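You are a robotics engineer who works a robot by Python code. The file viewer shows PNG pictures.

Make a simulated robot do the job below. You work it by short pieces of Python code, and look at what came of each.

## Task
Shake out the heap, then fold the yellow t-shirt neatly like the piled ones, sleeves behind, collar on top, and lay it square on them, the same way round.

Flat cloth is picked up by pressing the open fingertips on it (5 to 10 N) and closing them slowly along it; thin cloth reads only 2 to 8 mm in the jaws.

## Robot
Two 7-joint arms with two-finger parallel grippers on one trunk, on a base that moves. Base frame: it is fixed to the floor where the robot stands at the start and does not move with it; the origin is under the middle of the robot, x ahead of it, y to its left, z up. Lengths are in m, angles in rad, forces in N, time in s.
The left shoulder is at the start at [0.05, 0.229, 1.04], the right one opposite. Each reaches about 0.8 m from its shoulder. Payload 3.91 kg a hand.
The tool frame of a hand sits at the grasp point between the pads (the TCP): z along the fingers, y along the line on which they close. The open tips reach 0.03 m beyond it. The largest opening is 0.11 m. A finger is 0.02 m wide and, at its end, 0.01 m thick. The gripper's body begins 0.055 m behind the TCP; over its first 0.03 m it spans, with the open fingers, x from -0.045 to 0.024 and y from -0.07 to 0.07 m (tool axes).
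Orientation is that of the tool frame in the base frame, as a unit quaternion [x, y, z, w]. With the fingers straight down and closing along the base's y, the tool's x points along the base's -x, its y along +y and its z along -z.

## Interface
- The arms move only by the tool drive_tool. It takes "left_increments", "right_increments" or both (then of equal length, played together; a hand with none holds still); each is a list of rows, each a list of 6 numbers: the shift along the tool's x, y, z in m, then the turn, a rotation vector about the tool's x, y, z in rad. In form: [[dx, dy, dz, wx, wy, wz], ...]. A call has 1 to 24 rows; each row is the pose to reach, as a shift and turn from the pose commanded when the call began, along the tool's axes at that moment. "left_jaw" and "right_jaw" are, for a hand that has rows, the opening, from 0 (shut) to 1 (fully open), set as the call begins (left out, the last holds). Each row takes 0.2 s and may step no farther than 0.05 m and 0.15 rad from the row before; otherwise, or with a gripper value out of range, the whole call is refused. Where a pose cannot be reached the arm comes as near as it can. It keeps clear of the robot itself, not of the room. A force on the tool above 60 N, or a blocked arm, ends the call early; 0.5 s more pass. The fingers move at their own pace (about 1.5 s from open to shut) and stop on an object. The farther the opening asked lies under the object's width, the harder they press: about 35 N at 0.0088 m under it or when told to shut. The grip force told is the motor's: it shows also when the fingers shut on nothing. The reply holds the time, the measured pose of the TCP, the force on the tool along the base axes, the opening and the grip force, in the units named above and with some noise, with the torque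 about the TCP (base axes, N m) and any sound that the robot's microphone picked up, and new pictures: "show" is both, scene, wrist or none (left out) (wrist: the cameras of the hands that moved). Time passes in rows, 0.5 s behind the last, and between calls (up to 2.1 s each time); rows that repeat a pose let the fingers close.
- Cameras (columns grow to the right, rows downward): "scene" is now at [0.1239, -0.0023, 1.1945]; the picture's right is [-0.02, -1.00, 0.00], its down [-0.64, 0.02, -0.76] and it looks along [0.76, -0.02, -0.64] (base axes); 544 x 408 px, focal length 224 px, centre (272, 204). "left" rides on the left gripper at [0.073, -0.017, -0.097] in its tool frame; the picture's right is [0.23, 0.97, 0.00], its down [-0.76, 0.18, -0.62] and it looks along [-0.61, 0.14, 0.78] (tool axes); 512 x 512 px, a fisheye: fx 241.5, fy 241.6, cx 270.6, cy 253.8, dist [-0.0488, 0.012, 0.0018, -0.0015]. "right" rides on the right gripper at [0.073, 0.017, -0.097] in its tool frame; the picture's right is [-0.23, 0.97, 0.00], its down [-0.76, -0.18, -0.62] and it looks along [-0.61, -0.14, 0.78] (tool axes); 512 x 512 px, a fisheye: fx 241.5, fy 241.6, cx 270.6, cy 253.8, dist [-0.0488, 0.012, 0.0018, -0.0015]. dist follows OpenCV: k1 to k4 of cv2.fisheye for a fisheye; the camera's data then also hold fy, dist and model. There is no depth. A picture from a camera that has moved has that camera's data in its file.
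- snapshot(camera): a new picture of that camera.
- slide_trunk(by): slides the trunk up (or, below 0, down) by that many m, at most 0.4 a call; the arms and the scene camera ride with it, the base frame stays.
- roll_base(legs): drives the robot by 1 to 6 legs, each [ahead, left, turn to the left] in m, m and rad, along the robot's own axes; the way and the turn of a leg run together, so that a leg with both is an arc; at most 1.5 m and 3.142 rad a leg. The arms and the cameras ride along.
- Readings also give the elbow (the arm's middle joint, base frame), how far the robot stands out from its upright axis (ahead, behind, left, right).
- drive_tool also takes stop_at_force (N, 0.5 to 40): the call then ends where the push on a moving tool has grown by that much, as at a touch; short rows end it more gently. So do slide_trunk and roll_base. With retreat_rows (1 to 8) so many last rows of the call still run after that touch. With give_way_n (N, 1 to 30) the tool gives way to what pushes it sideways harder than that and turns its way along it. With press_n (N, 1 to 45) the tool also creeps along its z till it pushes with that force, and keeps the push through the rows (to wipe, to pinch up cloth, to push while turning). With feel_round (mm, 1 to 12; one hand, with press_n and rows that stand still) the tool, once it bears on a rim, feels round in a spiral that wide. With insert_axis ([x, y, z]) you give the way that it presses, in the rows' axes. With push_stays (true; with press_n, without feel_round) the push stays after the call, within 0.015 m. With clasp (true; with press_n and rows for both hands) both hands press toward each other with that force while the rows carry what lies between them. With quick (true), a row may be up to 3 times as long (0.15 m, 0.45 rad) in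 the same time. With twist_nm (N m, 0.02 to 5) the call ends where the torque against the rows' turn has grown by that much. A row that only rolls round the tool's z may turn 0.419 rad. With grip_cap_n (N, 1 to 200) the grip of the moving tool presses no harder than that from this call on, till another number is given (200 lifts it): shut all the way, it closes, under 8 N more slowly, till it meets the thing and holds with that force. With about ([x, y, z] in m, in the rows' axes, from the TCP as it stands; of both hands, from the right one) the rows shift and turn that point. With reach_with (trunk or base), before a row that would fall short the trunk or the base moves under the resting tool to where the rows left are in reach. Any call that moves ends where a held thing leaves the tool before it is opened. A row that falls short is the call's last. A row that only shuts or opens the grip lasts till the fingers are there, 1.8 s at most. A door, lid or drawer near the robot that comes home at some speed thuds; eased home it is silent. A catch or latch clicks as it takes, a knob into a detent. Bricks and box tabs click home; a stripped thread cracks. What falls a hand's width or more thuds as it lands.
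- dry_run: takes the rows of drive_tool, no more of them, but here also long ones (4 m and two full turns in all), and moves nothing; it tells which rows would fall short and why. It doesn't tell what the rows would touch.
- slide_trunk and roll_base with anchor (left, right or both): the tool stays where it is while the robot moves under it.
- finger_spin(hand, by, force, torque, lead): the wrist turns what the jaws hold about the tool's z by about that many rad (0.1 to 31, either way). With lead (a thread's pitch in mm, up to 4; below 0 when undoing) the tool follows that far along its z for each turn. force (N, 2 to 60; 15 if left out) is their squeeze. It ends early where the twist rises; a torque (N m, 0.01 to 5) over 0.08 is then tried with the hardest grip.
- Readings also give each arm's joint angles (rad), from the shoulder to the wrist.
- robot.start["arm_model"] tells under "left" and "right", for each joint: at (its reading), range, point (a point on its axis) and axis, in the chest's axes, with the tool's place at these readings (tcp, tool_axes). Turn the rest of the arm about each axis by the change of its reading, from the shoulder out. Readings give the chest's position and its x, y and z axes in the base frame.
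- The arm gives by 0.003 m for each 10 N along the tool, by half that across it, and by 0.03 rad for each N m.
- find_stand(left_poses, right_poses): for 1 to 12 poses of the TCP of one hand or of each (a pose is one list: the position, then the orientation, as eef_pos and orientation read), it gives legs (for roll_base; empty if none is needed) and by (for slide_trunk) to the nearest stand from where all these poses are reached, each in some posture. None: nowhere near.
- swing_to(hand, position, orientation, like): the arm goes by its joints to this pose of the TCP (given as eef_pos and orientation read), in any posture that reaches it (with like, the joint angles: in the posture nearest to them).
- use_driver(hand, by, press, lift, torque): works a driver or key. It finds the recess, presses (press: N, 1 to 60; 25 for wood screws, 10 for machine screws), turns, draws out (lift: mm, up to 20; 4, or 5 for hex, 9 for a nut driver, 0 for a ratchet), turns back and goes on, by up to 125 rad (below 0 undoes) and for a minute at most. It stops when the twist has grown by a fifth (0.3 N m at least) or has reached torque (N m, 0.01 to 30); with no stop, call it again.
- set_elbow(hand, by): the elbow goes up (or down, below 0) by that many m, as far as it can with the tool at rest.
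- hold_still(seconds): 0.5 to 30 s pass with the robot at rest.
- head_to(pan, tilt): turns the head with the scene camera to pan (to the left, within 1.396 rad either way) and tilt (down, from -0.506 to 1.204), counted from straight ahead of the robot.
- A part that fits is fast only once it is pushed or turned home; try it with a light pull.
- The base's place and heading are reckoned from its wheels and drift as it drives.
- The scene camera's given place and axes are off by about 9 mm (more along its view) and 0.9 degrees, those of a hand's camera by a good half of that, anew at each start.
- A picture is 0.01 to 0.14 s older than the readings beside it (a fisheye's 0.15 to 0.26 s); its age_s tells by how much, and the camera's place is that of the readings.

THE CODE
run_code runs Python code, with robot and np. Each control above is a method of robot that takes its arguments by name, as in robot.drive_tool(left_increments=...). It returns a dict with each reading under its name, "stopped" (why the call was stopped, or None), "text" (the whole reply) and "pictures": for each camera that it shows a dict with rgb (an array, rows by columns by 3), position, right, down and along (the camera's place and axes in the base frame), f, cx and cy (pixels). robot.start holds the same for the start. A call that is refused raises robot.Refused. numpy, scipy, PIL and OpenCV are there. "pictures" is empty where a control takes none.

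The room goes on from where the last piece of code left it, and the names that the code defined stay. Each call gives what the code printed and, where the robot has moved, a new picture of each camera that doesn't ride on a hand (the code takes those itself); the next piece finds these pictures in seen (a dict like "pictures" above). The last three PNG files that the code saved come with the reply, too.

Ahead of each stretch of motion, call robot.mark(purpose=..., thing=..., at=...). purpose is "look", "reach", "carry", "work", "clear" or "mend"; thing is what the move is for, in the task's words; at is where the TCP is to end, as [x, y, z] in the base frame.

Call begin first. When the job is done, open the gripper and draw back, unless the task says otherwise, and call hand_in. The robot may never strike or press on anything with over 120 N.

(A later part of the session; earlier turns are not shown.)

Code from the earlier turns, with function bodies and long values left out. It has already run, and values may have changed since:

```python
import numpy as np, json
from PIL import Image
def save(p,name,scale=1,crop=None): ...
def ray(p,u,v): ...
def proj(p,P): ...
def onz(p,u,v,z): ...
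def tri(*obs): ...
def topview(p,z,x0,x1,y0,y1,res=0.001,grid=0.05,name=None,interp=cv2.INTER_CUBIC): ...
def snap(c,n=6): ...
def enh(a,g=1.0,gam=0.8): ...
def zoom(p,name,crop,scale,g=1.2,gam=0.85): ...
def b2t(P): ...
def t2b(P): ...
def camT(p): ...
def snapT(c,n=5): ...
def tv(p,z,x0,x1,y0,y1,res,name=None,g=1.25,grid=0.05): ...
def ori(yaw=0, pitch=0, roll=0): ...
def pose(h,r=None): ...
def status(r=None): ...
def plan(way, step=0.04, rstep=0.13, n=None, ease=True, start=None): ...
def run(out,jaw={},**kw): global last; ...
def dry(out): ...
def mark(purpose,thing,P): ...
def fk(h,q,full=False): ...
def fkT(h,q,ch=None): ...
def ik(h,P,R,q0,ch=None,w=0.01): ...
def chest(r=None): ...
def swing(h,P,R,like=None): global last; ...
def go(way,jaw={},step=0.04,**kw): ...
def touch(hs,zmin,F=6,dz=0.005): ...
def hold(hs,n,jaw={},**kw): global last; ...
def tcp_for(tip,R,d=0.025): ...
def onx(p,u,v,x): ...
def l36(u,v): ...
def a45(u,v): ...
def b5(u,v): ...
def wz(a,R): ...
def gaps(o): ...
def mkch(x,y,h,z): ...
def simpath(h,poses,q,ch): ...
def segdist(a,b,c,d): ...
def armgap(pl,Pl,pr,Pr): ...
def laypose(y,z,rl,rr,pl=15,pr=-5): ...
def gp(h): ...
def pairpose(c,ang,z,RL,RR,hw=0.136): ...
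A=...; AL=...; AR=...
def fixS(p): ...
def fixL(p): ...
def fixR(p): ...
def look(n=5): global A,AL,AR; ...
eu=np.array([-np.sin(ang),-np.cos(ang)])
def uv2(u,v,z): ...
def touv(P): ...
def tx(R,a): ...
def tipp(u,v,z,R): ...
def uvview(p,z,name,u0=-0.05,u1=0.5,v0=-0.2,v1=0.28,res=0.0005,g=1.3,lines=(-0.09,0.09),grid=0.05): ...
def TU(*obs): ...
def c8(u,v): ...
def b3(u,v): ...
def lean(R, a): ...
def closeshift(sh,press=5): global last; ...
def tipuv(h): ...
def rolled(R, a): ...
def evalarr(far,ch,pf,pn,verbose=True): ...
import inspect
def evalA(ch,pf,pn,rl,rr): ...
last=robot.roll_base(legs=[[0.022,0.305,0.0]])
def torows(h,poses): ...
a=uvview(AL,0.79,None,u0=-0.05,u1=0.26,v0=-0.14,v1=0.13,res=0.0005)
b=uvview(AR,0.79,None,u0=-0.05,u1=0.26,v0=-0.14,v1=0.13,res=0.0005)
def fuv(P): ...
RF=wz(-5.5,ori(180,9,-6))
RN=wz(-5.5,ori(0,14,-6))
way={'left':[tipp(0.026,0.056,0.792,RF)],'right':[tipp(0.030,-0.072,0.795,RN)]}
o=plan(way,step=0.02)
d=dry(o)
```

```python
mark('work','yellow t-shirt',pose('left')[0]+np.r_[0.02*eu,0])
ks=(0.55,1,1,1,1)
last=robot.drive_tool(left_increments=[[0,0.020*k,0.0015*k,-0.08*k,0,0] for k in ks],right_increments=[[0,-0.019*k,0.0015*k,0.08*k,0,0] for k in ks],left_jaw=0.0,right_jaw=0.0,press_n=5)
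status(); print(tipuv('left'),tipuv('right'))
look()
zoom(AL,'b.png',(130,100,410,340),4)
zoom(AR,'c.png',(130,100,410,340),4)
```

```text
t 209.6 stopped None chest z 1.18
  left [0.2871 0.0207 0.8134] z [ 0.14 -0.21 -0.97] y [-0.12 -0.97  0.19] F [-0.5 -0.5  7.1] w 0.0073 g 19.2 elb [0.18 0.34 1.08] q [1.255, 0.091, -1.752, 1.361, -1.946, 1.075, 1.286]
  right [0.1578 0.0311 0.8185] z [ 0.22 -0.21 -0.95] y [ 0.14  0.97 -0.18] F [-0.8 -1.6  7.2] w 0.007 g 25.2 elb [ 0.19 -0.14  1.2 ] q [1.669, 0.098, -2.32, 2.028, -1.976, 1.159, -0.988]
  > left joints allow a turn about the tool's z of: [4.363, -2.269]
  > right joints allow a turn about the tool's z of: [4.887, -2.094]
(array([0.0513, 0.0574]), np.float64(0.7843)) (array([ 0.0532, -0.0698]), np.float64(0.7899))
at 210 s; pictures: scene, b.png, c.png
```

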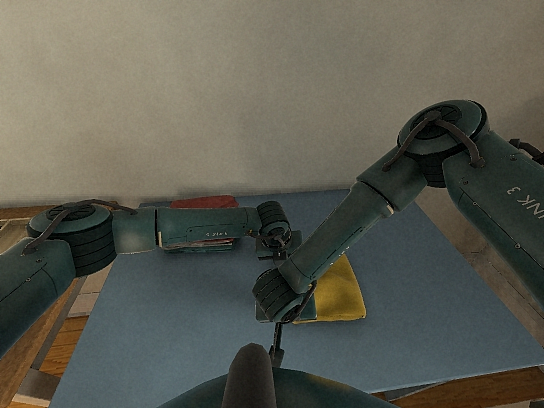

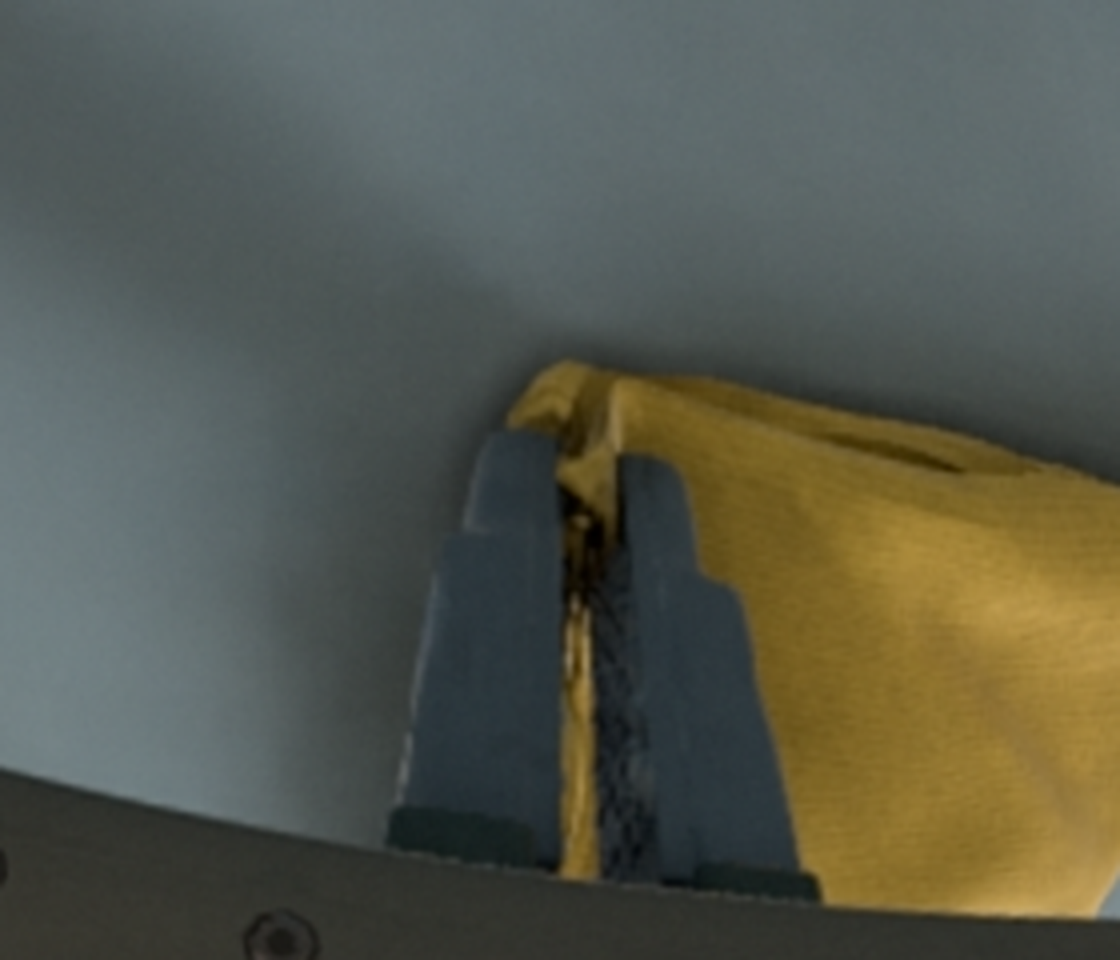

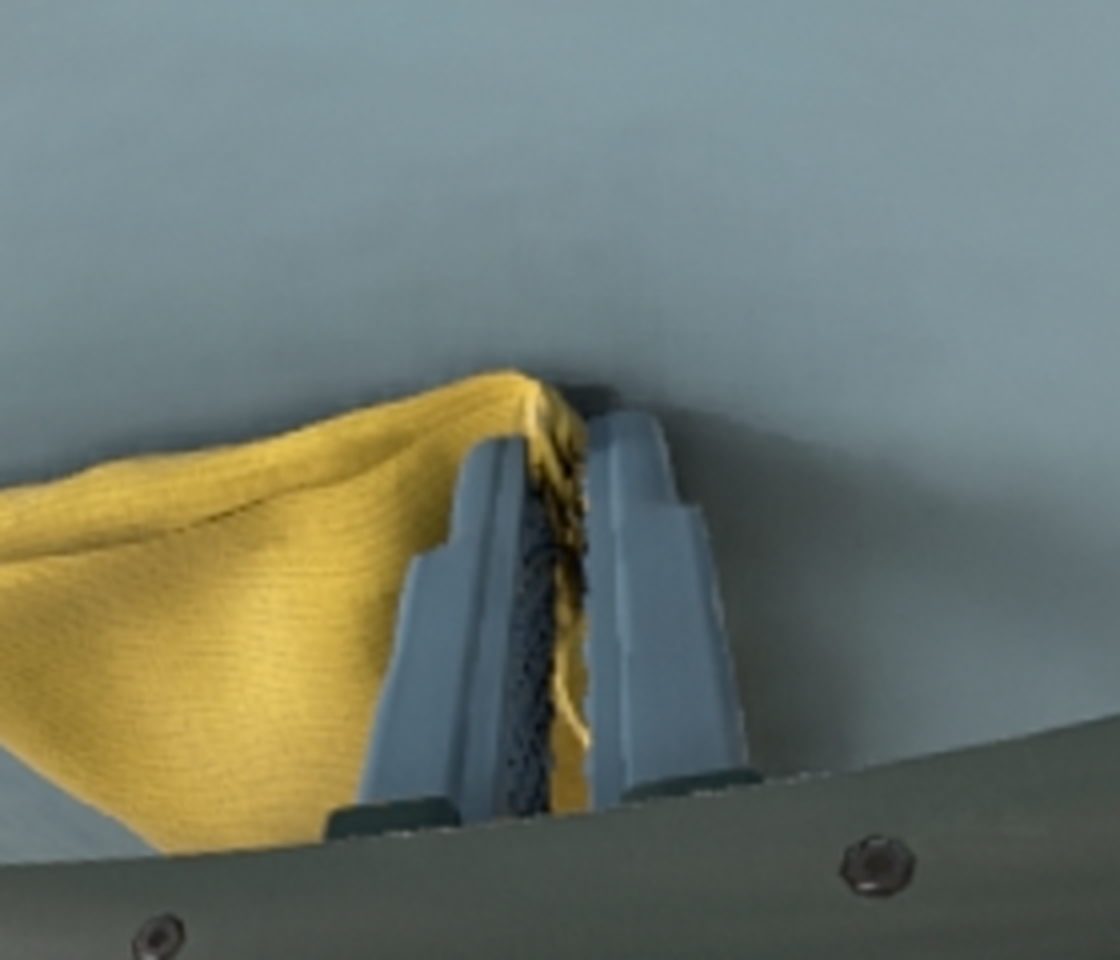

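```python
SP=0.127
def both(xc,y,z,pf,pn,rl=0,rr=0,yaw=0,sp=None,dz=0.004):
    sp=sp or SP
    e=np.array([np.cos(np.radians(yaw)),np.sin(np.radians(yaw)),0]); C=np.array([xc,y,z])
    Rl=wz(yaw,ori(180,pf,rl)); Rr=wz(yaw,ori(0,pn,rr))
    return (tcp_for(C+e*sp/2,Rl,0.03),Rl),(tcp_for(C-e*sp/2+[0,0,dz],Rr,0.03),Rr)
def mk(l): return {'left':[a for a,b in l],'right':[b for a,b in l]}
way=mk([both(0.228,0.008,0.85,9,14,-9,-9,-5.5),both(0.235,0.0,0.94,10,15,-4,-4,-4),both(0.265,0.02,1.02,13,18,0,0,0)])
o=plan(way,step=0.022); d=dry(o)
if 'every row' in d['text']:
    mark('carry','yellow t-shirt',way['left'][-1][0])
    run(o); status()
    look()
    zoom(A,'a.png',(130,40,430,340),3.5)
    zoom(AL,'b.png',(100,80,440,340),3)
    zoom(AR,'c.png',(100,80,440,340),3)
```

```text
dry(12 rows): every row is in reach
t 212.6 stopped None chest z 1.1801
  left [0.3225 0.0193 1.0463] z [ 0.23  0.01 -0.97] y [ 0.   -1.   -0.01] F [-0.2 -0.2 -0.6] w 0.0062 g 15.4 elb [0.2  0.31 1.21] q [1.681, -0.012, -1.546, 1.314, -1.695, 1.581, 1.347]
  right [0.1924 0.0195 1.0494] z [ 0.31  0.   -0.95] y [-0.  1.  0.] F [-0.1 -0.3 -0.4] w 0.0062 g 22.0 elb [ 0.11 -0.27  1.32] q [2.129, 0.527, -1.923, 2.262, -1.552, 1.253, -1.47]
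  > left joints allow a turn about the tool's z of: [4.363, -1.571]
  > right joints allow a turn about the tool's z of: [4.887, -1.396]
at 213 s; pictures: scene, a.png, b.png, c.png
```

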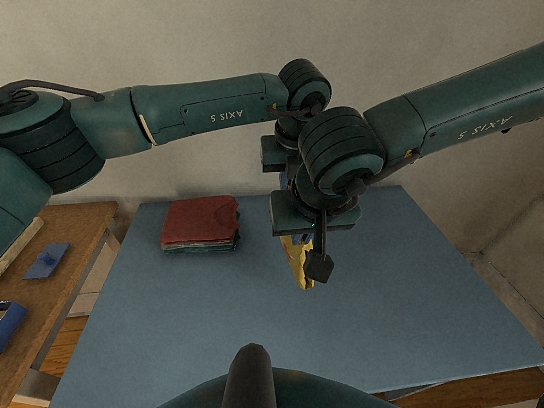

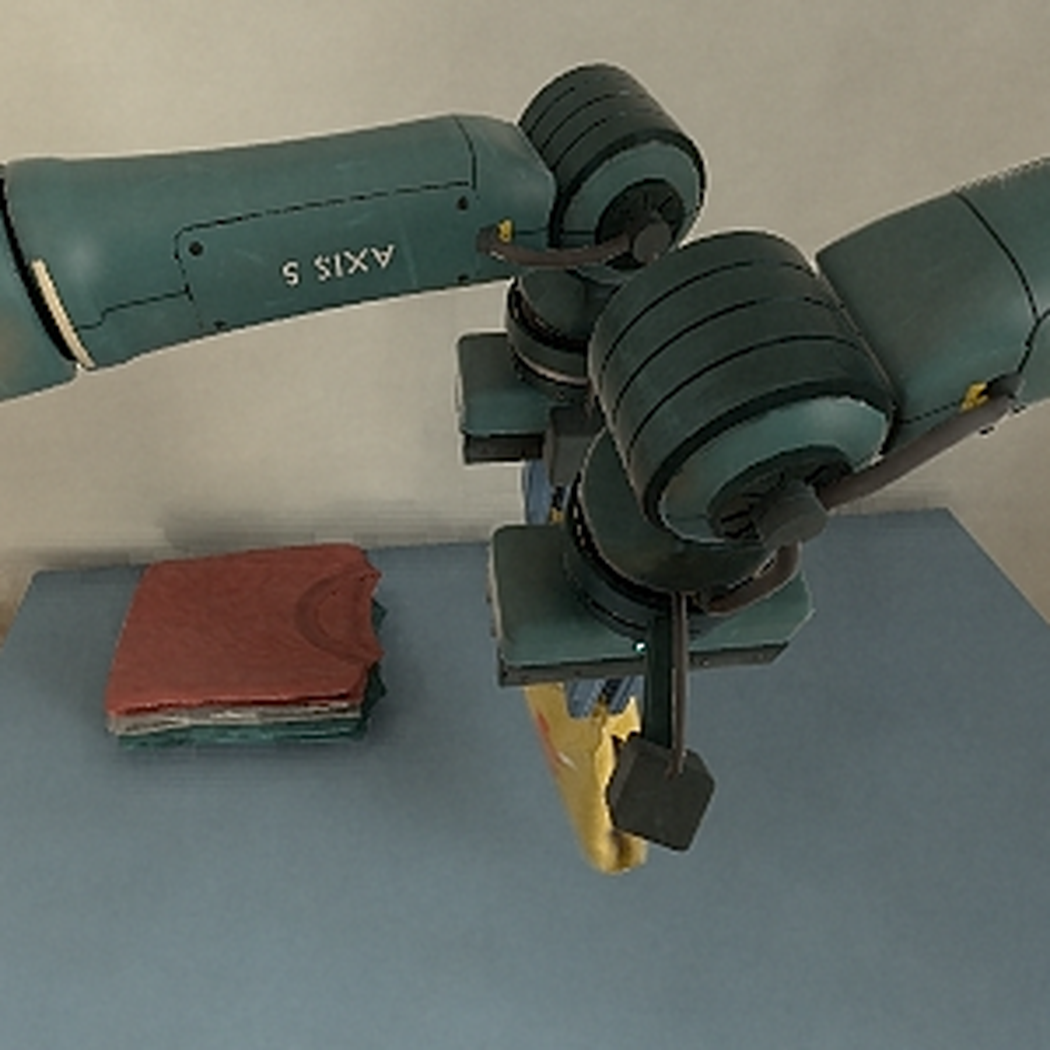

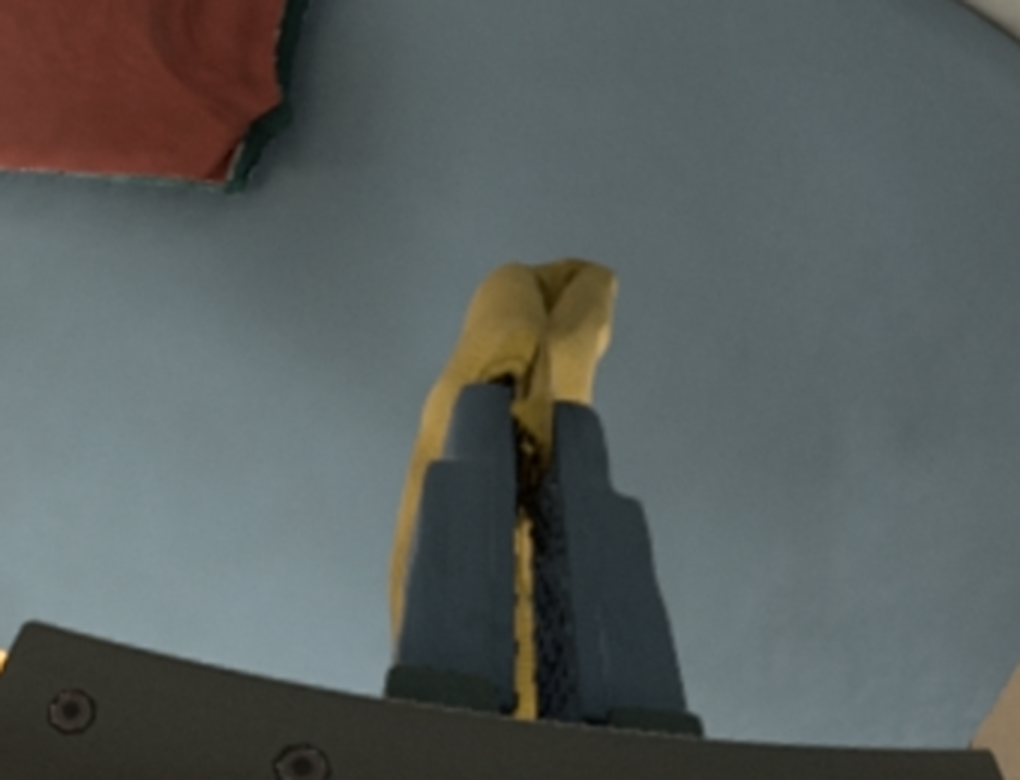

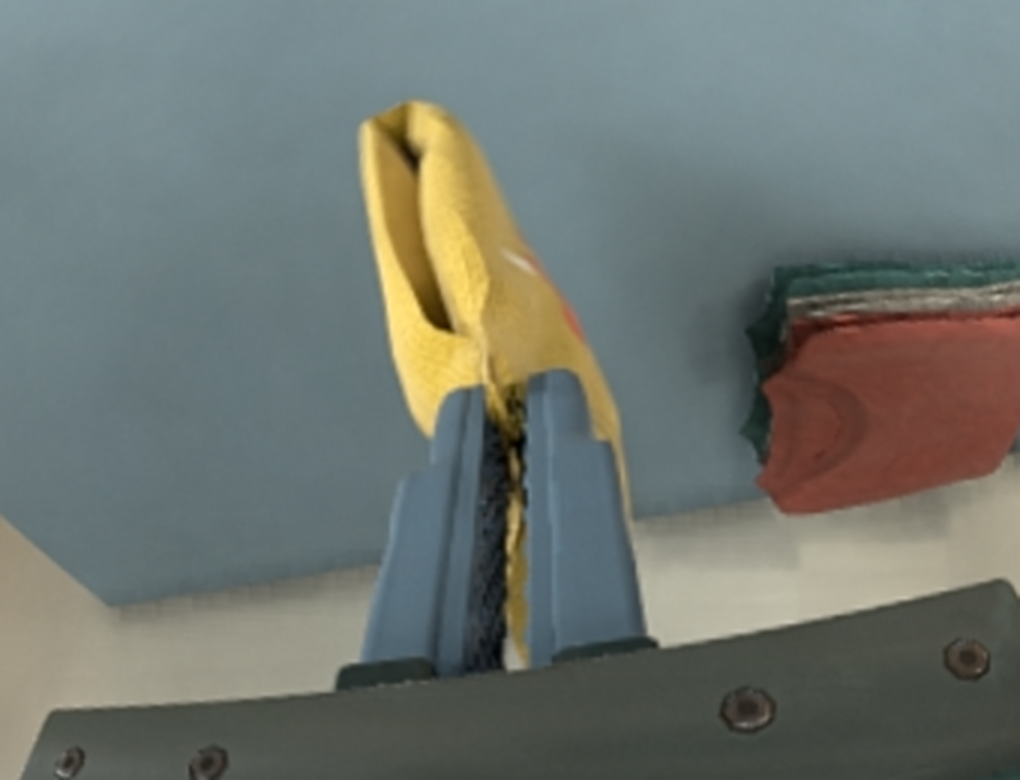

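```python
A_h,AL_h,AR_h=A,AL,AR
ims=[tv(p,0.835,0.32,0.6,0.10,0.40,0.0006,None) for p in (A,AL,AR)]
Image.fromarray(np.hstack(ims)).save('a.png')
# near bottom corner: scene + right cam
X,e=tri((A,130+615/3.5,40+872/3.5),(AR,100+388/3,80+108/3)); print('near bottom',X.round(4),e)
for z in (0.84,0.85): print('far bottom',onz(AL,100+565/3,80+262/3,z).round(4), 'near',onz(AR,100+388/3,80+108/3,z).round(4))
for h in('left','right'):
    P,R=pose(h); print(h,(P+0.03*R[:,2]).round(4))
# pile corners
print(tri((A,130+357/3.5,40+695/3.5),(AR,100+793/3,80+325/3),(AL,100+222/3,80+180/3)))
print(tri((A,130+382/3.5,40+655/3.5),(AR,100+762/3,80+382/3),(AL,100+282/3,80+102/3)))
print(tri((A,130+381/3.5,40+575/3.5),(AR,100+757/3,80+482/3)))
```

```text
near bottom [ 0.2061 -0.0214  0.8141] [0.0023, 0.0023]
far bottom [ 0.3557 -0.002   0.84  ] near [ 0.196  -0.0185  0.84  ]
far bottom [ 3.562e-01 -8.000e-04  8.500e-01] near [ 0.1923 -0.0165  0.85  ]
left [0.3293 0.0196 1.0171]
right [0.2017 0.0195 1.0209]
(array([0.36743469, 0.15618307, 0.83596117]), [0.0014, 0.003, 0.002])
(array([0.40616499, 0.13570206, 0.83895571]), [0.0009, 0.001, 0.0004])
(array([0.50610151, 0.13560118, 0.84019199]), [0.0012, 0.0012])
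at 213 s; pictures: a.png
```

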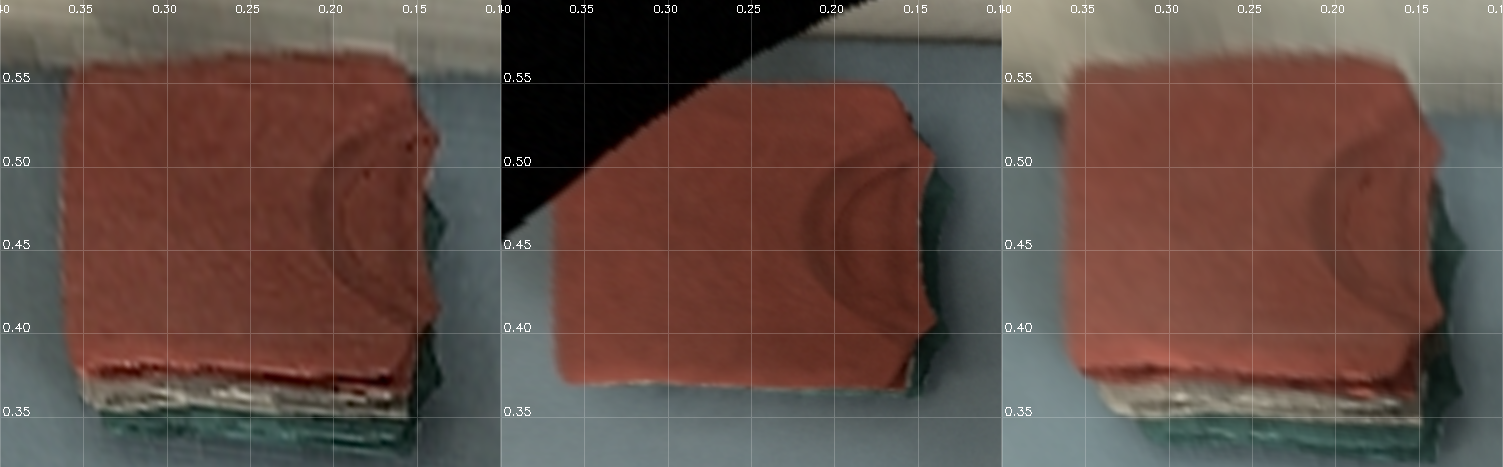

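```python
ch=chest()
ql=np.array(last['left_joint angles']); qr=np.array(last['right_joint angles'])
def chk(l):
    w=mk(l); o=plan(w,step=0.03)
    sl=simpath('left',o['left'],ql,ch); sr=simpath('right',o['right'],qr,ch)
    for i in list(range(0,len(sl),3))+[len(sl)-1]:
        print(i,o['left'][i][0].round(2),sl[i][0].round(2),round(sl[i][1],3),sr[i][0].round(2),round(sr[i][1],3),round(armgap(sl[i][2],o['left'][i][0],sr[i][2],o['right'][i][0]),3))
    return o
l=[both(0.36,0.18,1.055,18,22,8,15),both(0.453,0.365,1.05,22,26,18,30),both(0.453,0.36,1.015,22,26,18,30),both(0.456,0.29,0.985,24,28,18,30),both(0.459,0.22,0.92,26,30,18,30),both(0.459,0.185,0.865,27,31,15,30)]
o=chk(l); d=dry(o)
```

```text
0 [0.33 0.03 1.05] [ 1.69  0.01 -1.55  1.32 -1.7   1.59  1.33] 0.0 [ 2.12  0.5  -1.91  2.23 -1.55  1.24 -1.48] 0.0 0.126
3 [0.37 0.09 1.07] [ 1.73  0.14 -1.56  1.33 -1.7   1.62  1.21] 0.0 [ 2.08  0.37 -1.84  2.02 -1.53  1.18 -1.55] 0.0 0.124
6 [0.4  0.16 1.08] [ 1.75  0.26 -1.58  1.31 -1.74  1.62  1.08] 0.0 [ 2.02  0.23 -1.8   1.8  -1.54  1.11 -1.61] 0.0 0.119
9 [0.45 0.24 1.08] [ 1.76  0.36 -1.62  1.24 -1.79  1.58  0.91] 0.0 [ 1.93  0.04 -1.77  1.5  -1.55  1.03 -1.72] 0.0 0.109
12 [0.49 0.32 1.08] [ 1.75  0.44 -1.66  1.08 -1.84  1.52  0.71] 0.0 [ 1.82 -0.22 -1.73  1.06 -1.52  0.96 -1.92] 0.0 0.093
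15 [0.51 0.36 1.07] [ 1.74  0.44 -1.69  1.   -1.89  1.48  0.65] 0.0 [ 1.74 -0.33 -1.7   0.86 -1.51  0.88 -2.05] 0.0 0.089
18 [0.51 0.31 1.02] [ 1.66  0.36 -1.72  1.01 -1.94  1.41  0.78] 0.0 [ 1.7  -0.16 -1.8   1.1  -1.63  0.76 -1.92] 0.0 0.098
21 [0.51 0.24 0.98] [ 1.59  0.19 -1.74  0.91 -1.99  1.37  0.89] 0.0 [ 1.68  0.04 -1.89  1.34 -1.78  0.65 -1.81] 0.0 0.105
24 [0.51 0.2  0.92] [ 1.48  0.04 -1.77  0.75 -2.04  1.27  0.94] 0.0 [ 1.59  0.16 -1.97  1.43 -1.98  0.55 -1.73] 0.0 0.109
26 [0.51 0.18 0.89] [ 1.41 -0.02 -1.78  0.66 -2.05  1.19  0.95] 0.0 [ 1.52  0.2  -1.99  1.43 -2.09  0.5  -1.69] 0.0 0.114
dry(27 rows): every row is in reach
at 214 s; pictures: scene
```

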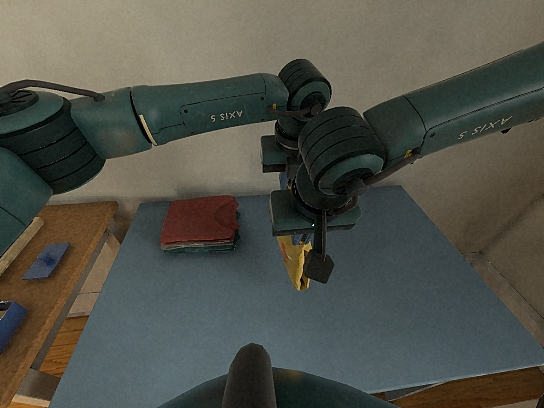

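```python
look()
for z in (0.84,): 
    pass
zoom(AL,'b.png',(100,80,440,340),3)
zoom(AR,'c.png',(100,80,440,340),3)
def ev1(c):
    (Pl,Rl),(Pr,Rr)=c
    a,e1=ik('left',Pl,Rl,np.array([1.74,0.44,-1.69,1.,-1.89,1.48,0.65]),ch); b,e2=ik('right',Pr,Rr,np.array([1.74,-0.2,-1.7,1.0,-1.51,0.88,-2.05]),ch)
    pl=fkT('left',a,ch)[2]; pr=fkT('right',b,ch)[2]
    return round(e1,3),round(e2,3),round(armgap(pl,Pl,pr,Pr),3),pl[3].round(2),pl[5].round(2),pr[3].round(2),pr[5].round(2),a[[1,3]].round(2),b[[1,3]].round(2)
for pf,pn,rl,rr in [(22,26,18,30),(18,26,18,30),(18,26,10,30),(15,26,10,30),(18,28,5,28),(15,26,15,35)]:
    print((pf,pn,rl,rr),ev1(both(0.453,0.365,1.05,pf,pn,rl,rr)))
for pf,pn,rl,rr in [(27,31,15,30),(24,30,15,25),(24,30,20,25),(24,30,25,30)]:
    print((pf,pn,rl,rr),ev1(both(0.459,0.185,0.865,pf,pn,rl,rr)))
    print((pf,pn,rl,rr),ev1(both(0.459,0.125,0.865,pf,pn,rl,rr)))
```

```text
(22, 26, 18, 30) (np.float64(0.0), np.float64(0.0), np.float64(0.088), array([0.18, 0.44, 1.23]), array([0.44, 0.3 , 1.24]), array([ 0.16, -0.01,  1.23]), array([0.31, 0.26, 1.23]), array([0.44, 1.  ]), array([-0.33,  0.85]))
(18, 26, 18, 30) (np.float64(0.0), np.float64(0.0), np.float64(0.089), array([0.18, 0.43, 1.23]), array([0.45, 0.3 , 1.25]), array([ 0.16, -0.01,  1.23]), array([0.31, 0.26, 1.23]), array([0.39, 0.88]), array([-0.33,  0.85]))
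(18, 26, 10, 30) (np.float64(0.0), np.float64(0.0), np.float64(0.11), array([0.18, 0.45, 1.22]), array([0.45, 0.33, 1.26]), array([ 0.16, -0.01,  1.23]), array([0.31, 0.26, 1.23]), array([0.45, 0.91]), array([-0.33,  0.85]))
(15, 26, 10, 30) (np.float64(0.0), np.float64(0.0), np.float64(0.109), array([0.18, 0.43, 1.22]), array([0.46, 0.33, 1.26]), array([ 0.16, -0.01,  1.23]), array([0.31, 0.26, 1.23]), array([0.4, 0.8]), array([-0.33,  0.85]))
(18, 28, 5, 28) (np.float64(0.0), np.float64(0.0), np.float64(0.119), array([0.17, 0.46, 1.22]), array([0.45, 0.35, 1.26]), array([ 0.16, -0.01,  1.23]), array([0.3 , 0.26, 1.23]), array([0.49, 0.91]), array([-0.34,  0.86]))
(15, 26, 15, 35) (np.float64(0.0), np.float64(0.0), np.float64(0.109), array([0.18, 0.42, 1.23]), array([0.46, 0.31, 1.26]), array([ 0.17, -0.03,  1.22]), array([0.31, 0.24, 1.22]), array([0.36, 0.79]), array([-0.27,  0.92]))
(27, 31, 15, 30) (np.float64(0.0), np.float64(0.0), np.float64(0.114), array([0.19, 0.3 , 1.13]), array([0.43, 0.13, 1.05]), array([ 0.18, -0.18,  1.13]), array([0.3 , 0.08, 1.03]), array([-0.02,  0.66]), array([0.24, 1.43]))
(27, 31, 15, 30) (np.float64(0.009), np.float64(0.0), np.float64(0.105), array([0.16, 0.2 , 1.12]), array([0.42, 0.07, 1.05]), array([ 0.16, -0.24,  1.13]), array([0.3 , 0.02, 1.03]), array([-0.35,  0.16]), array([0.41, 1.54]))
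(24, 30, 15, 25) (np.float64(0.0), np.float64(0.0), np.float64(0.107), array([0.19, 0.29, 1.13]), array([0.44, 0.13, 1.06]), array([ 0.18, -0.17,  1.14]), array([0.3 , 0.09, 1.04]), array([-0.07,  0.55]), array([0.19, 1.42]))
(24, 30, 15, 25) (np.float64(0.038), np.float64(0.0), np.float64(0.097), array([0.16, 0.2 , 1.12]), array([0.43, 0.07, 1.06]), array([ 0.17, -0.22,  1.14]), array([0.3 , 0.03, 1.04]), array([-0.36,  0.14]), array([0.36, 1.54]))
(24, 30, 20, 25) (np.float64(0.001), np.float64(0.0), np.float64(0.09), array([0.18, 0.25, 1.12]), array([0.44, 0.11, 1.05]), array([ 0.18, -0.17,  1.14]), array([0.3 , 0.09, 1.04]), array([-0.19,  0.35]), array([0.19, 1.42]))
(24, 30, 20, 25) (np.float64(0.08), np.float64(0.0), np.float64(0.086), array([0.16, 0.2 , 1.12]), array([0.42, 0.06, 1.06]), array([ 0.17, -0.22,  1.14]), array([0.3 , 0.03, 1.04]), array([-0.38,  0.13]), array([0.36, 1.54]))
(24, 30, 25, 30) (np.float64(0.027), np.float64(0.0), np.float64(0.081), array([0.17, 0.22, 1.11]), array([0.43, 0.1 , 1.05]), array([ 0.18, -0.18,  1.13]), array([0.3 , 0.08, 1.03]), array([-0.32,  0.14]), array([0.24, 1.42]))
(24, 30, 25, 30) (np.float64(0.125), np.float64(0.0), np.float64(0.087), array([0.16, 0.2 , 1.11]), array([0.41, 0.05, 1.05]), array([ 0.16, -0.23,  1.14]), array([0.3 , 0.02, 1.03]), array([-0.38,  0.17]), array([0.41, 1.53]))
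at 214 s; pictures: b.png, c.png
```

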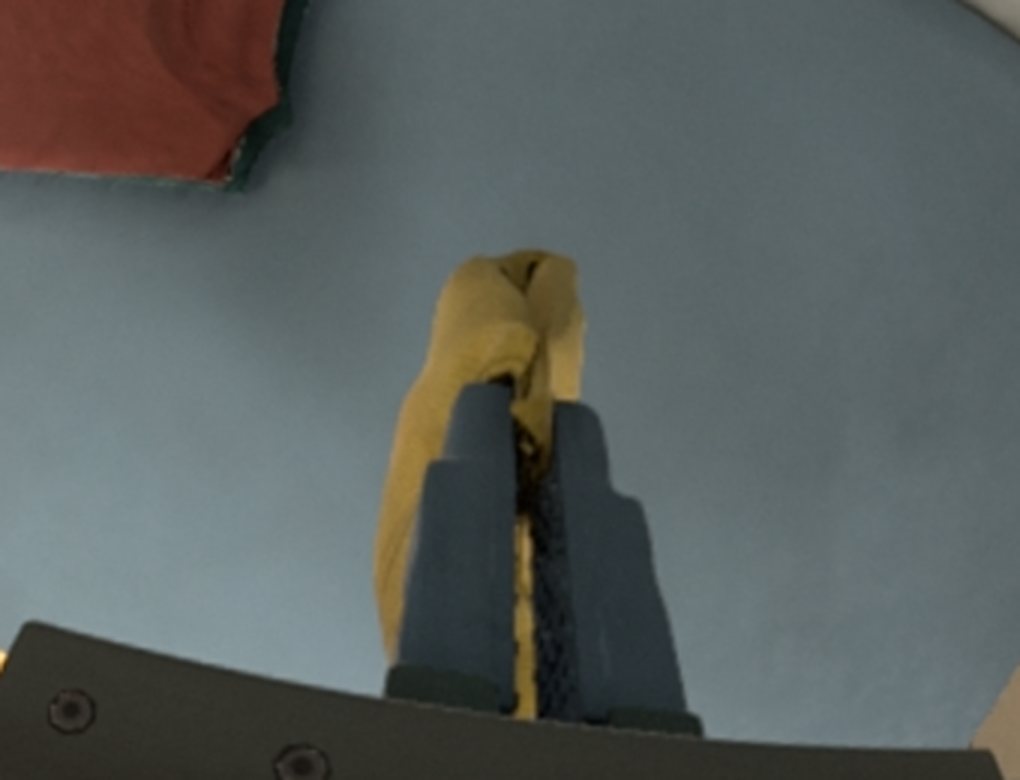

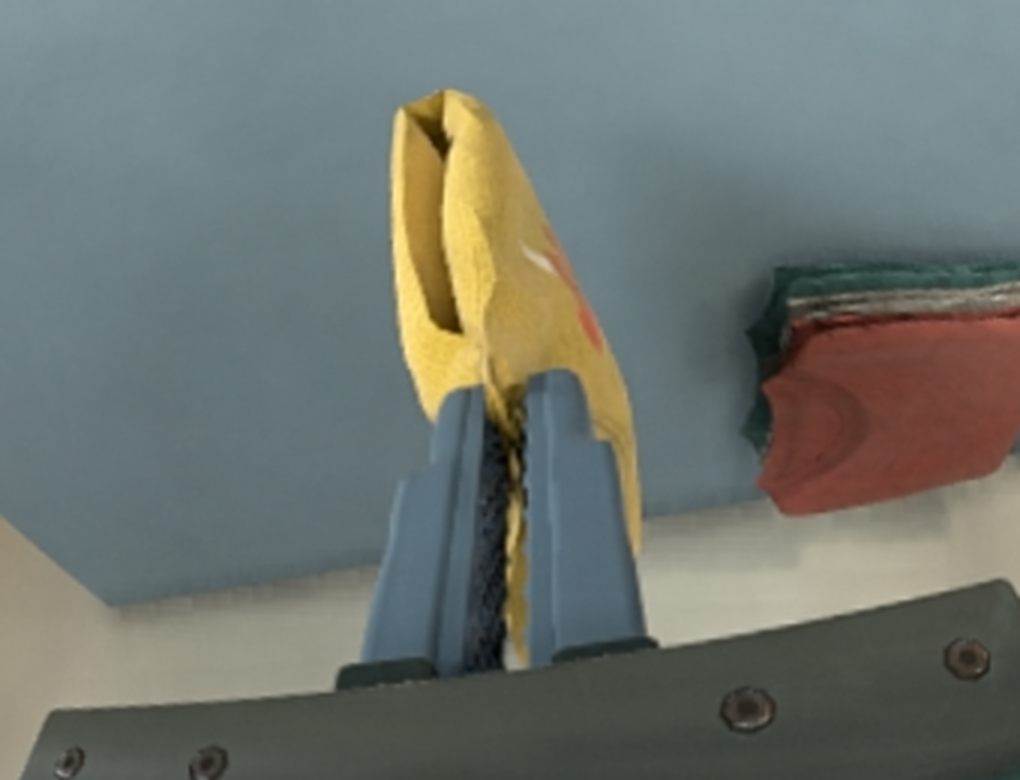

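```python
print(onz(AL,100+528/3,80+253/3,0.84).round(4),onz(AR,100+422/3,80+97/3,0.84).round(4))
src=inspect.getsource(plan).replace('start=None):','start=None,ramp=2.0):').replace('/2.0)','/ramp)')
exec(src)
l=[both(0.355,0.18,1.055,15,22,0,12),both(0.453,0.368,1.05,18,27,6,29)]
way=mk(l); o=plan(way,step=0.03,ramp=3.6); d=dry(o)
if 'every row' in d['text']:
    mark('carry','yellow t-shirt',way['left'][-1][0])
    run(o); status()
    look()
    zoom(A,'a.png',(60,40,360,340),3.5)
    zoom(AL,'b.png',(60,20,460,340),2.5)
    zoom(AR,'c.png',(60,20,460,340),2.5)
```

```text
[0.3559 0.0143 0.84  ] [ 0.1954 -0.0041  0.84  ]
dry(15 rows): every row is in reach
t 217.8 stopped None chest z 1.1795
  left [0.5079 0.3645 1.0767] z [ 0.31  0.1  -0.95] y [ 0.03 -0.99 -0.1 ] F [-0.1 -0.4 -0.4] w 0.0062 g 15.1 elb [0.17 0.46 1.22] q [1.696, 0.483, -1.546, 0.906, -1.763, 1.466, 0.463]
  right [0.3781 0.3533 1.078 ] z [ 0.4   0.49 -0.78] y [-0.22  0.87  0.44] F [ 0.2 -0.4 -0.2] w 0.0062 g 22.2 elb [ 0.16 -0.    1.23] q [1.751, -0.344, -1.696, 0.838, -1.527, 0.895, -2.042]
  > left joints allow a turn about the tool's z of: [3.316, -2.618]
  > right joints allow a turn about the tool's z of: [1.222, -0.873]
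at 218 s; pictures: scene, a.png, b.png, c.png
```

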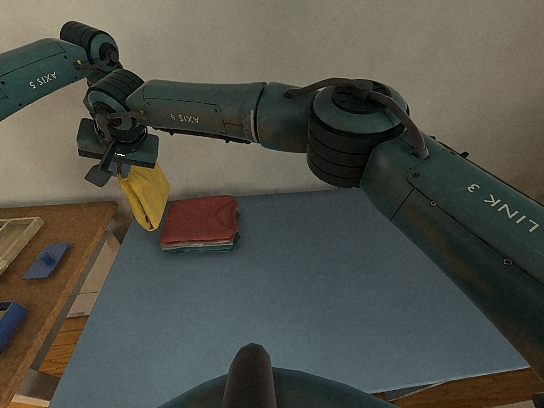

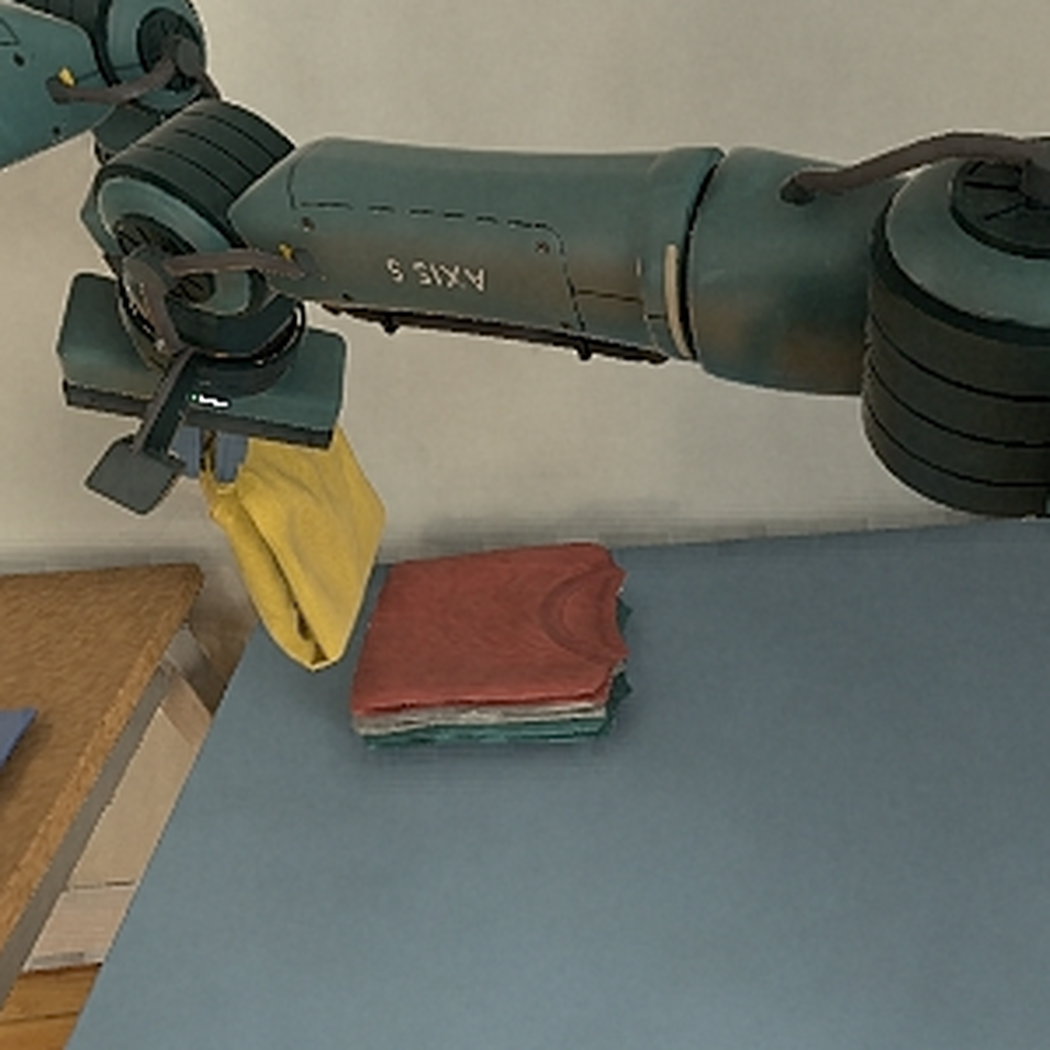

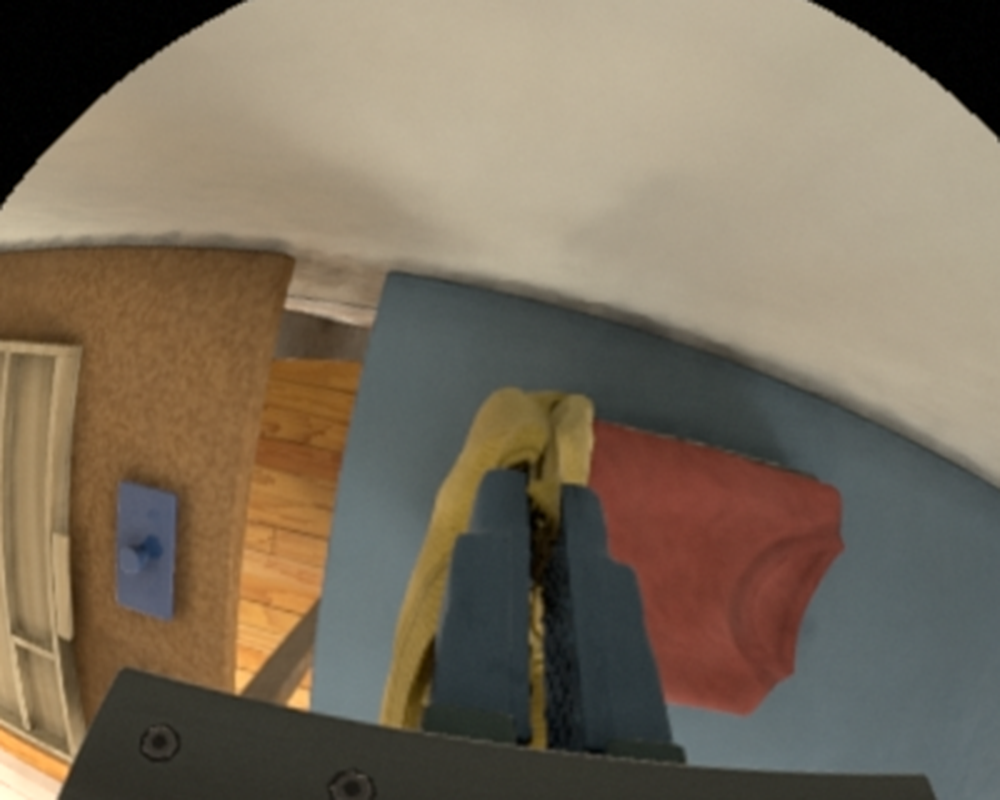

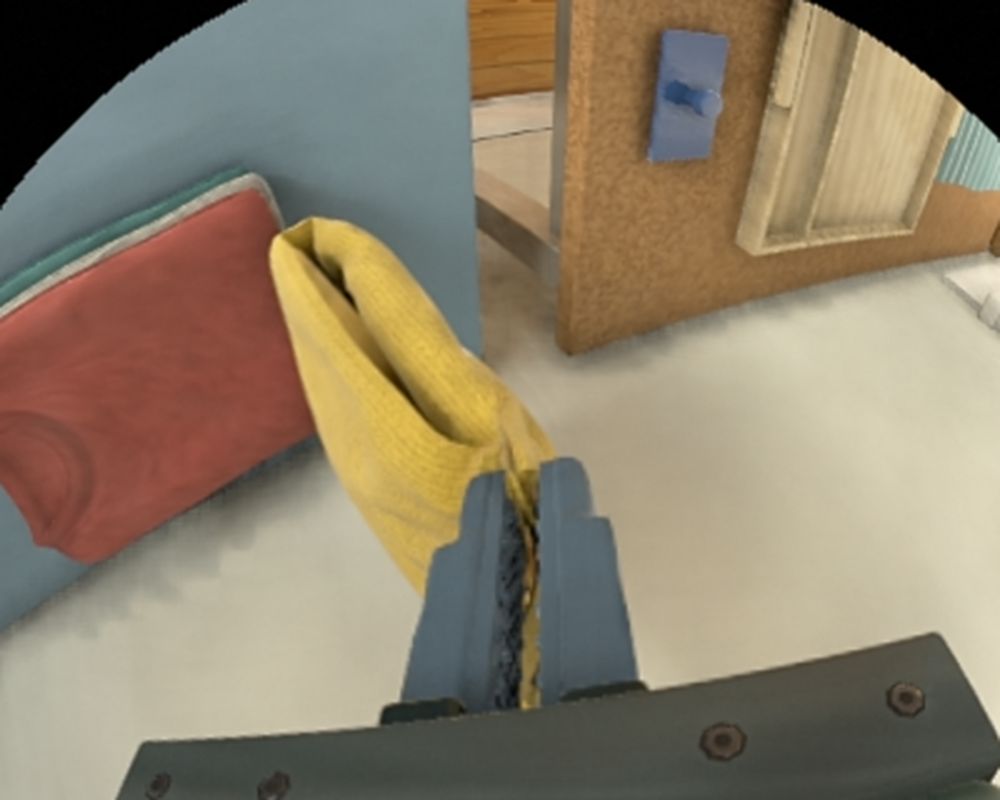

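```python
look()
zoom(A,'a.png',(100,150,250,270),7)
zoom(AL,'b.png',(200,140,400,320),5)
zoom(AR,'c.png',(60,60,300,260),4)
print(last['clock'])
```

```text
217.8
at 219 s; pictures: a.png, b.png, c.png
```

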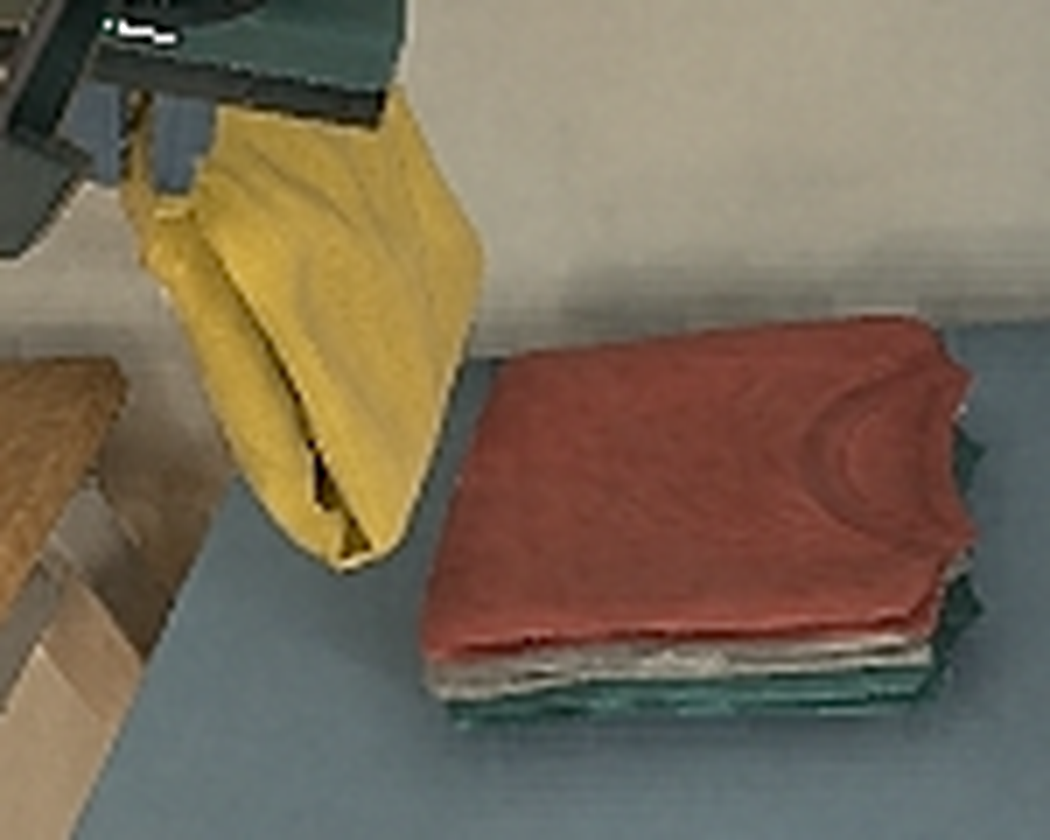

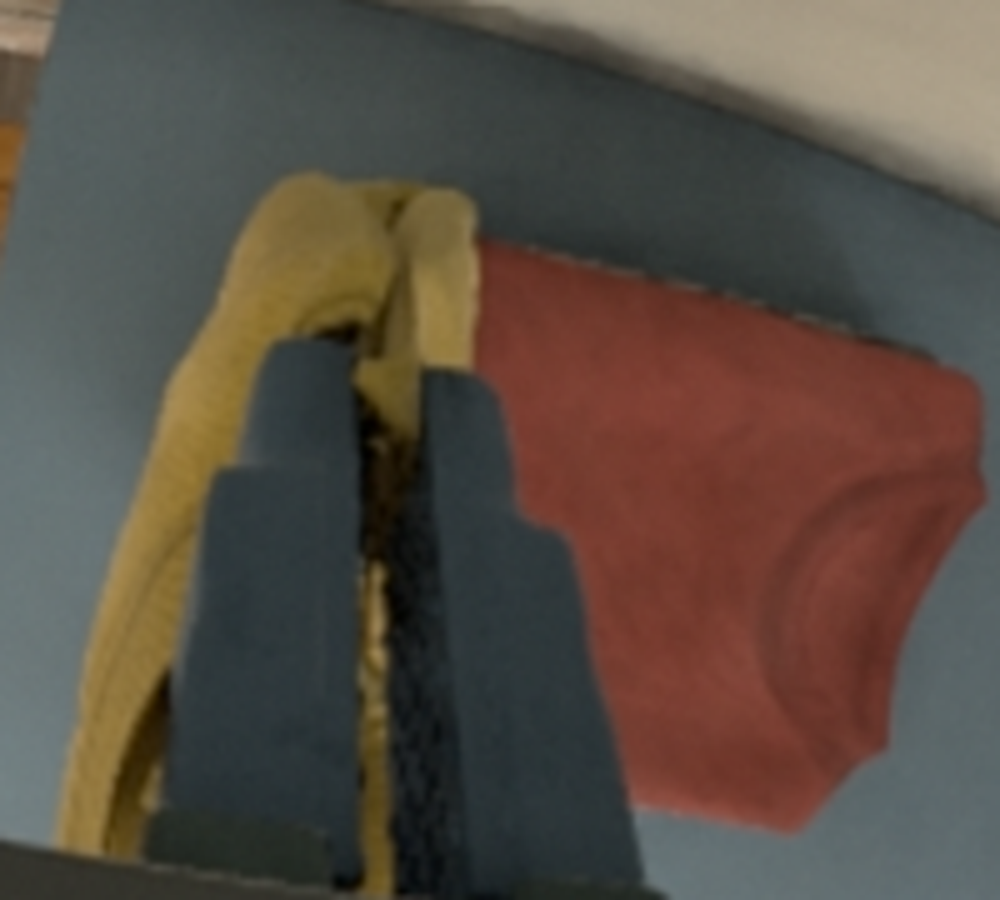

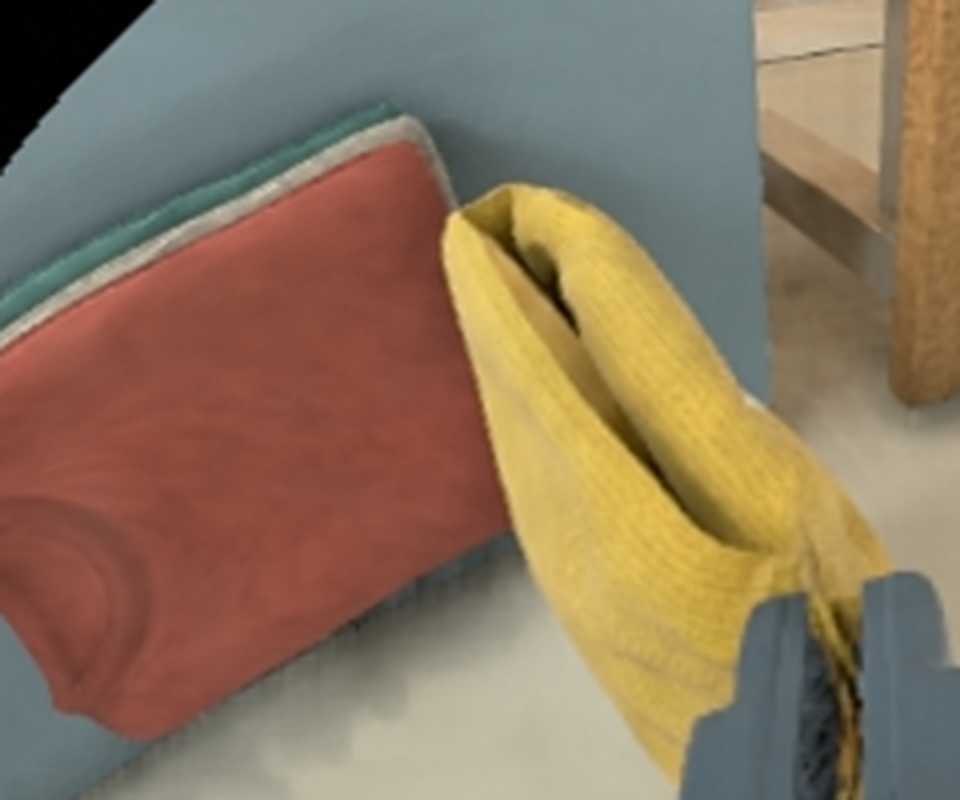

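```python
print('near bottom',tri((A,100+352/7,150+566/7),(AR,60+482/4,60+196/4)))
print('far bottom',tri((A,100+470/7,150+275/7),(AL,200+400/5,140+185/5)))
print('pile near-left',tri((A,100+424/7,150+652/7),(AR,60+412/4,60+140/4)))
print('collar near',tri((A,100+975/7,150+538/7),(AL,200+888/5,140+748/5)))
print('collar far',tri((A,100+972/7,150+378/7),(AL,200+988/5,140+500/5),(AR,60+58/4,60+710/4)))
ims=[tv(p,0.837,0.32,0.6,0.10,0.42,0.0007,None) for p in (A,AL,AR)]
Image.fromarray(np.hstack(ims)).save('a.png')
for h in('left','right'):
    P,R=pose(h); print(h,(P+0.03*R[:,2]).round(4))
```

```text
near bottom (array([0.37341586, 0.35984308, 0.89169738]), [0.0, 0.0])
far bottom (array([0.54693851, 0.36220995, 0.88962264]), [0.0079, 0.0079])
pile near-left (array([0.36712632, 0.34970769, 0.84518899]), [0.0021, 0.0021])
collar near (array([0.40954692, 0.1420905 , 0.83126212]), [0.0074, 0.0074])
collar far (array([0.50630381, 0.14097817, 0.83349519]), [0.0087, 0.009, 0.0021])
left [0.5171 0.3675 1.0483]
right [0.39   0.3679 1.0546]
at 219 s; pictures: a.png
```

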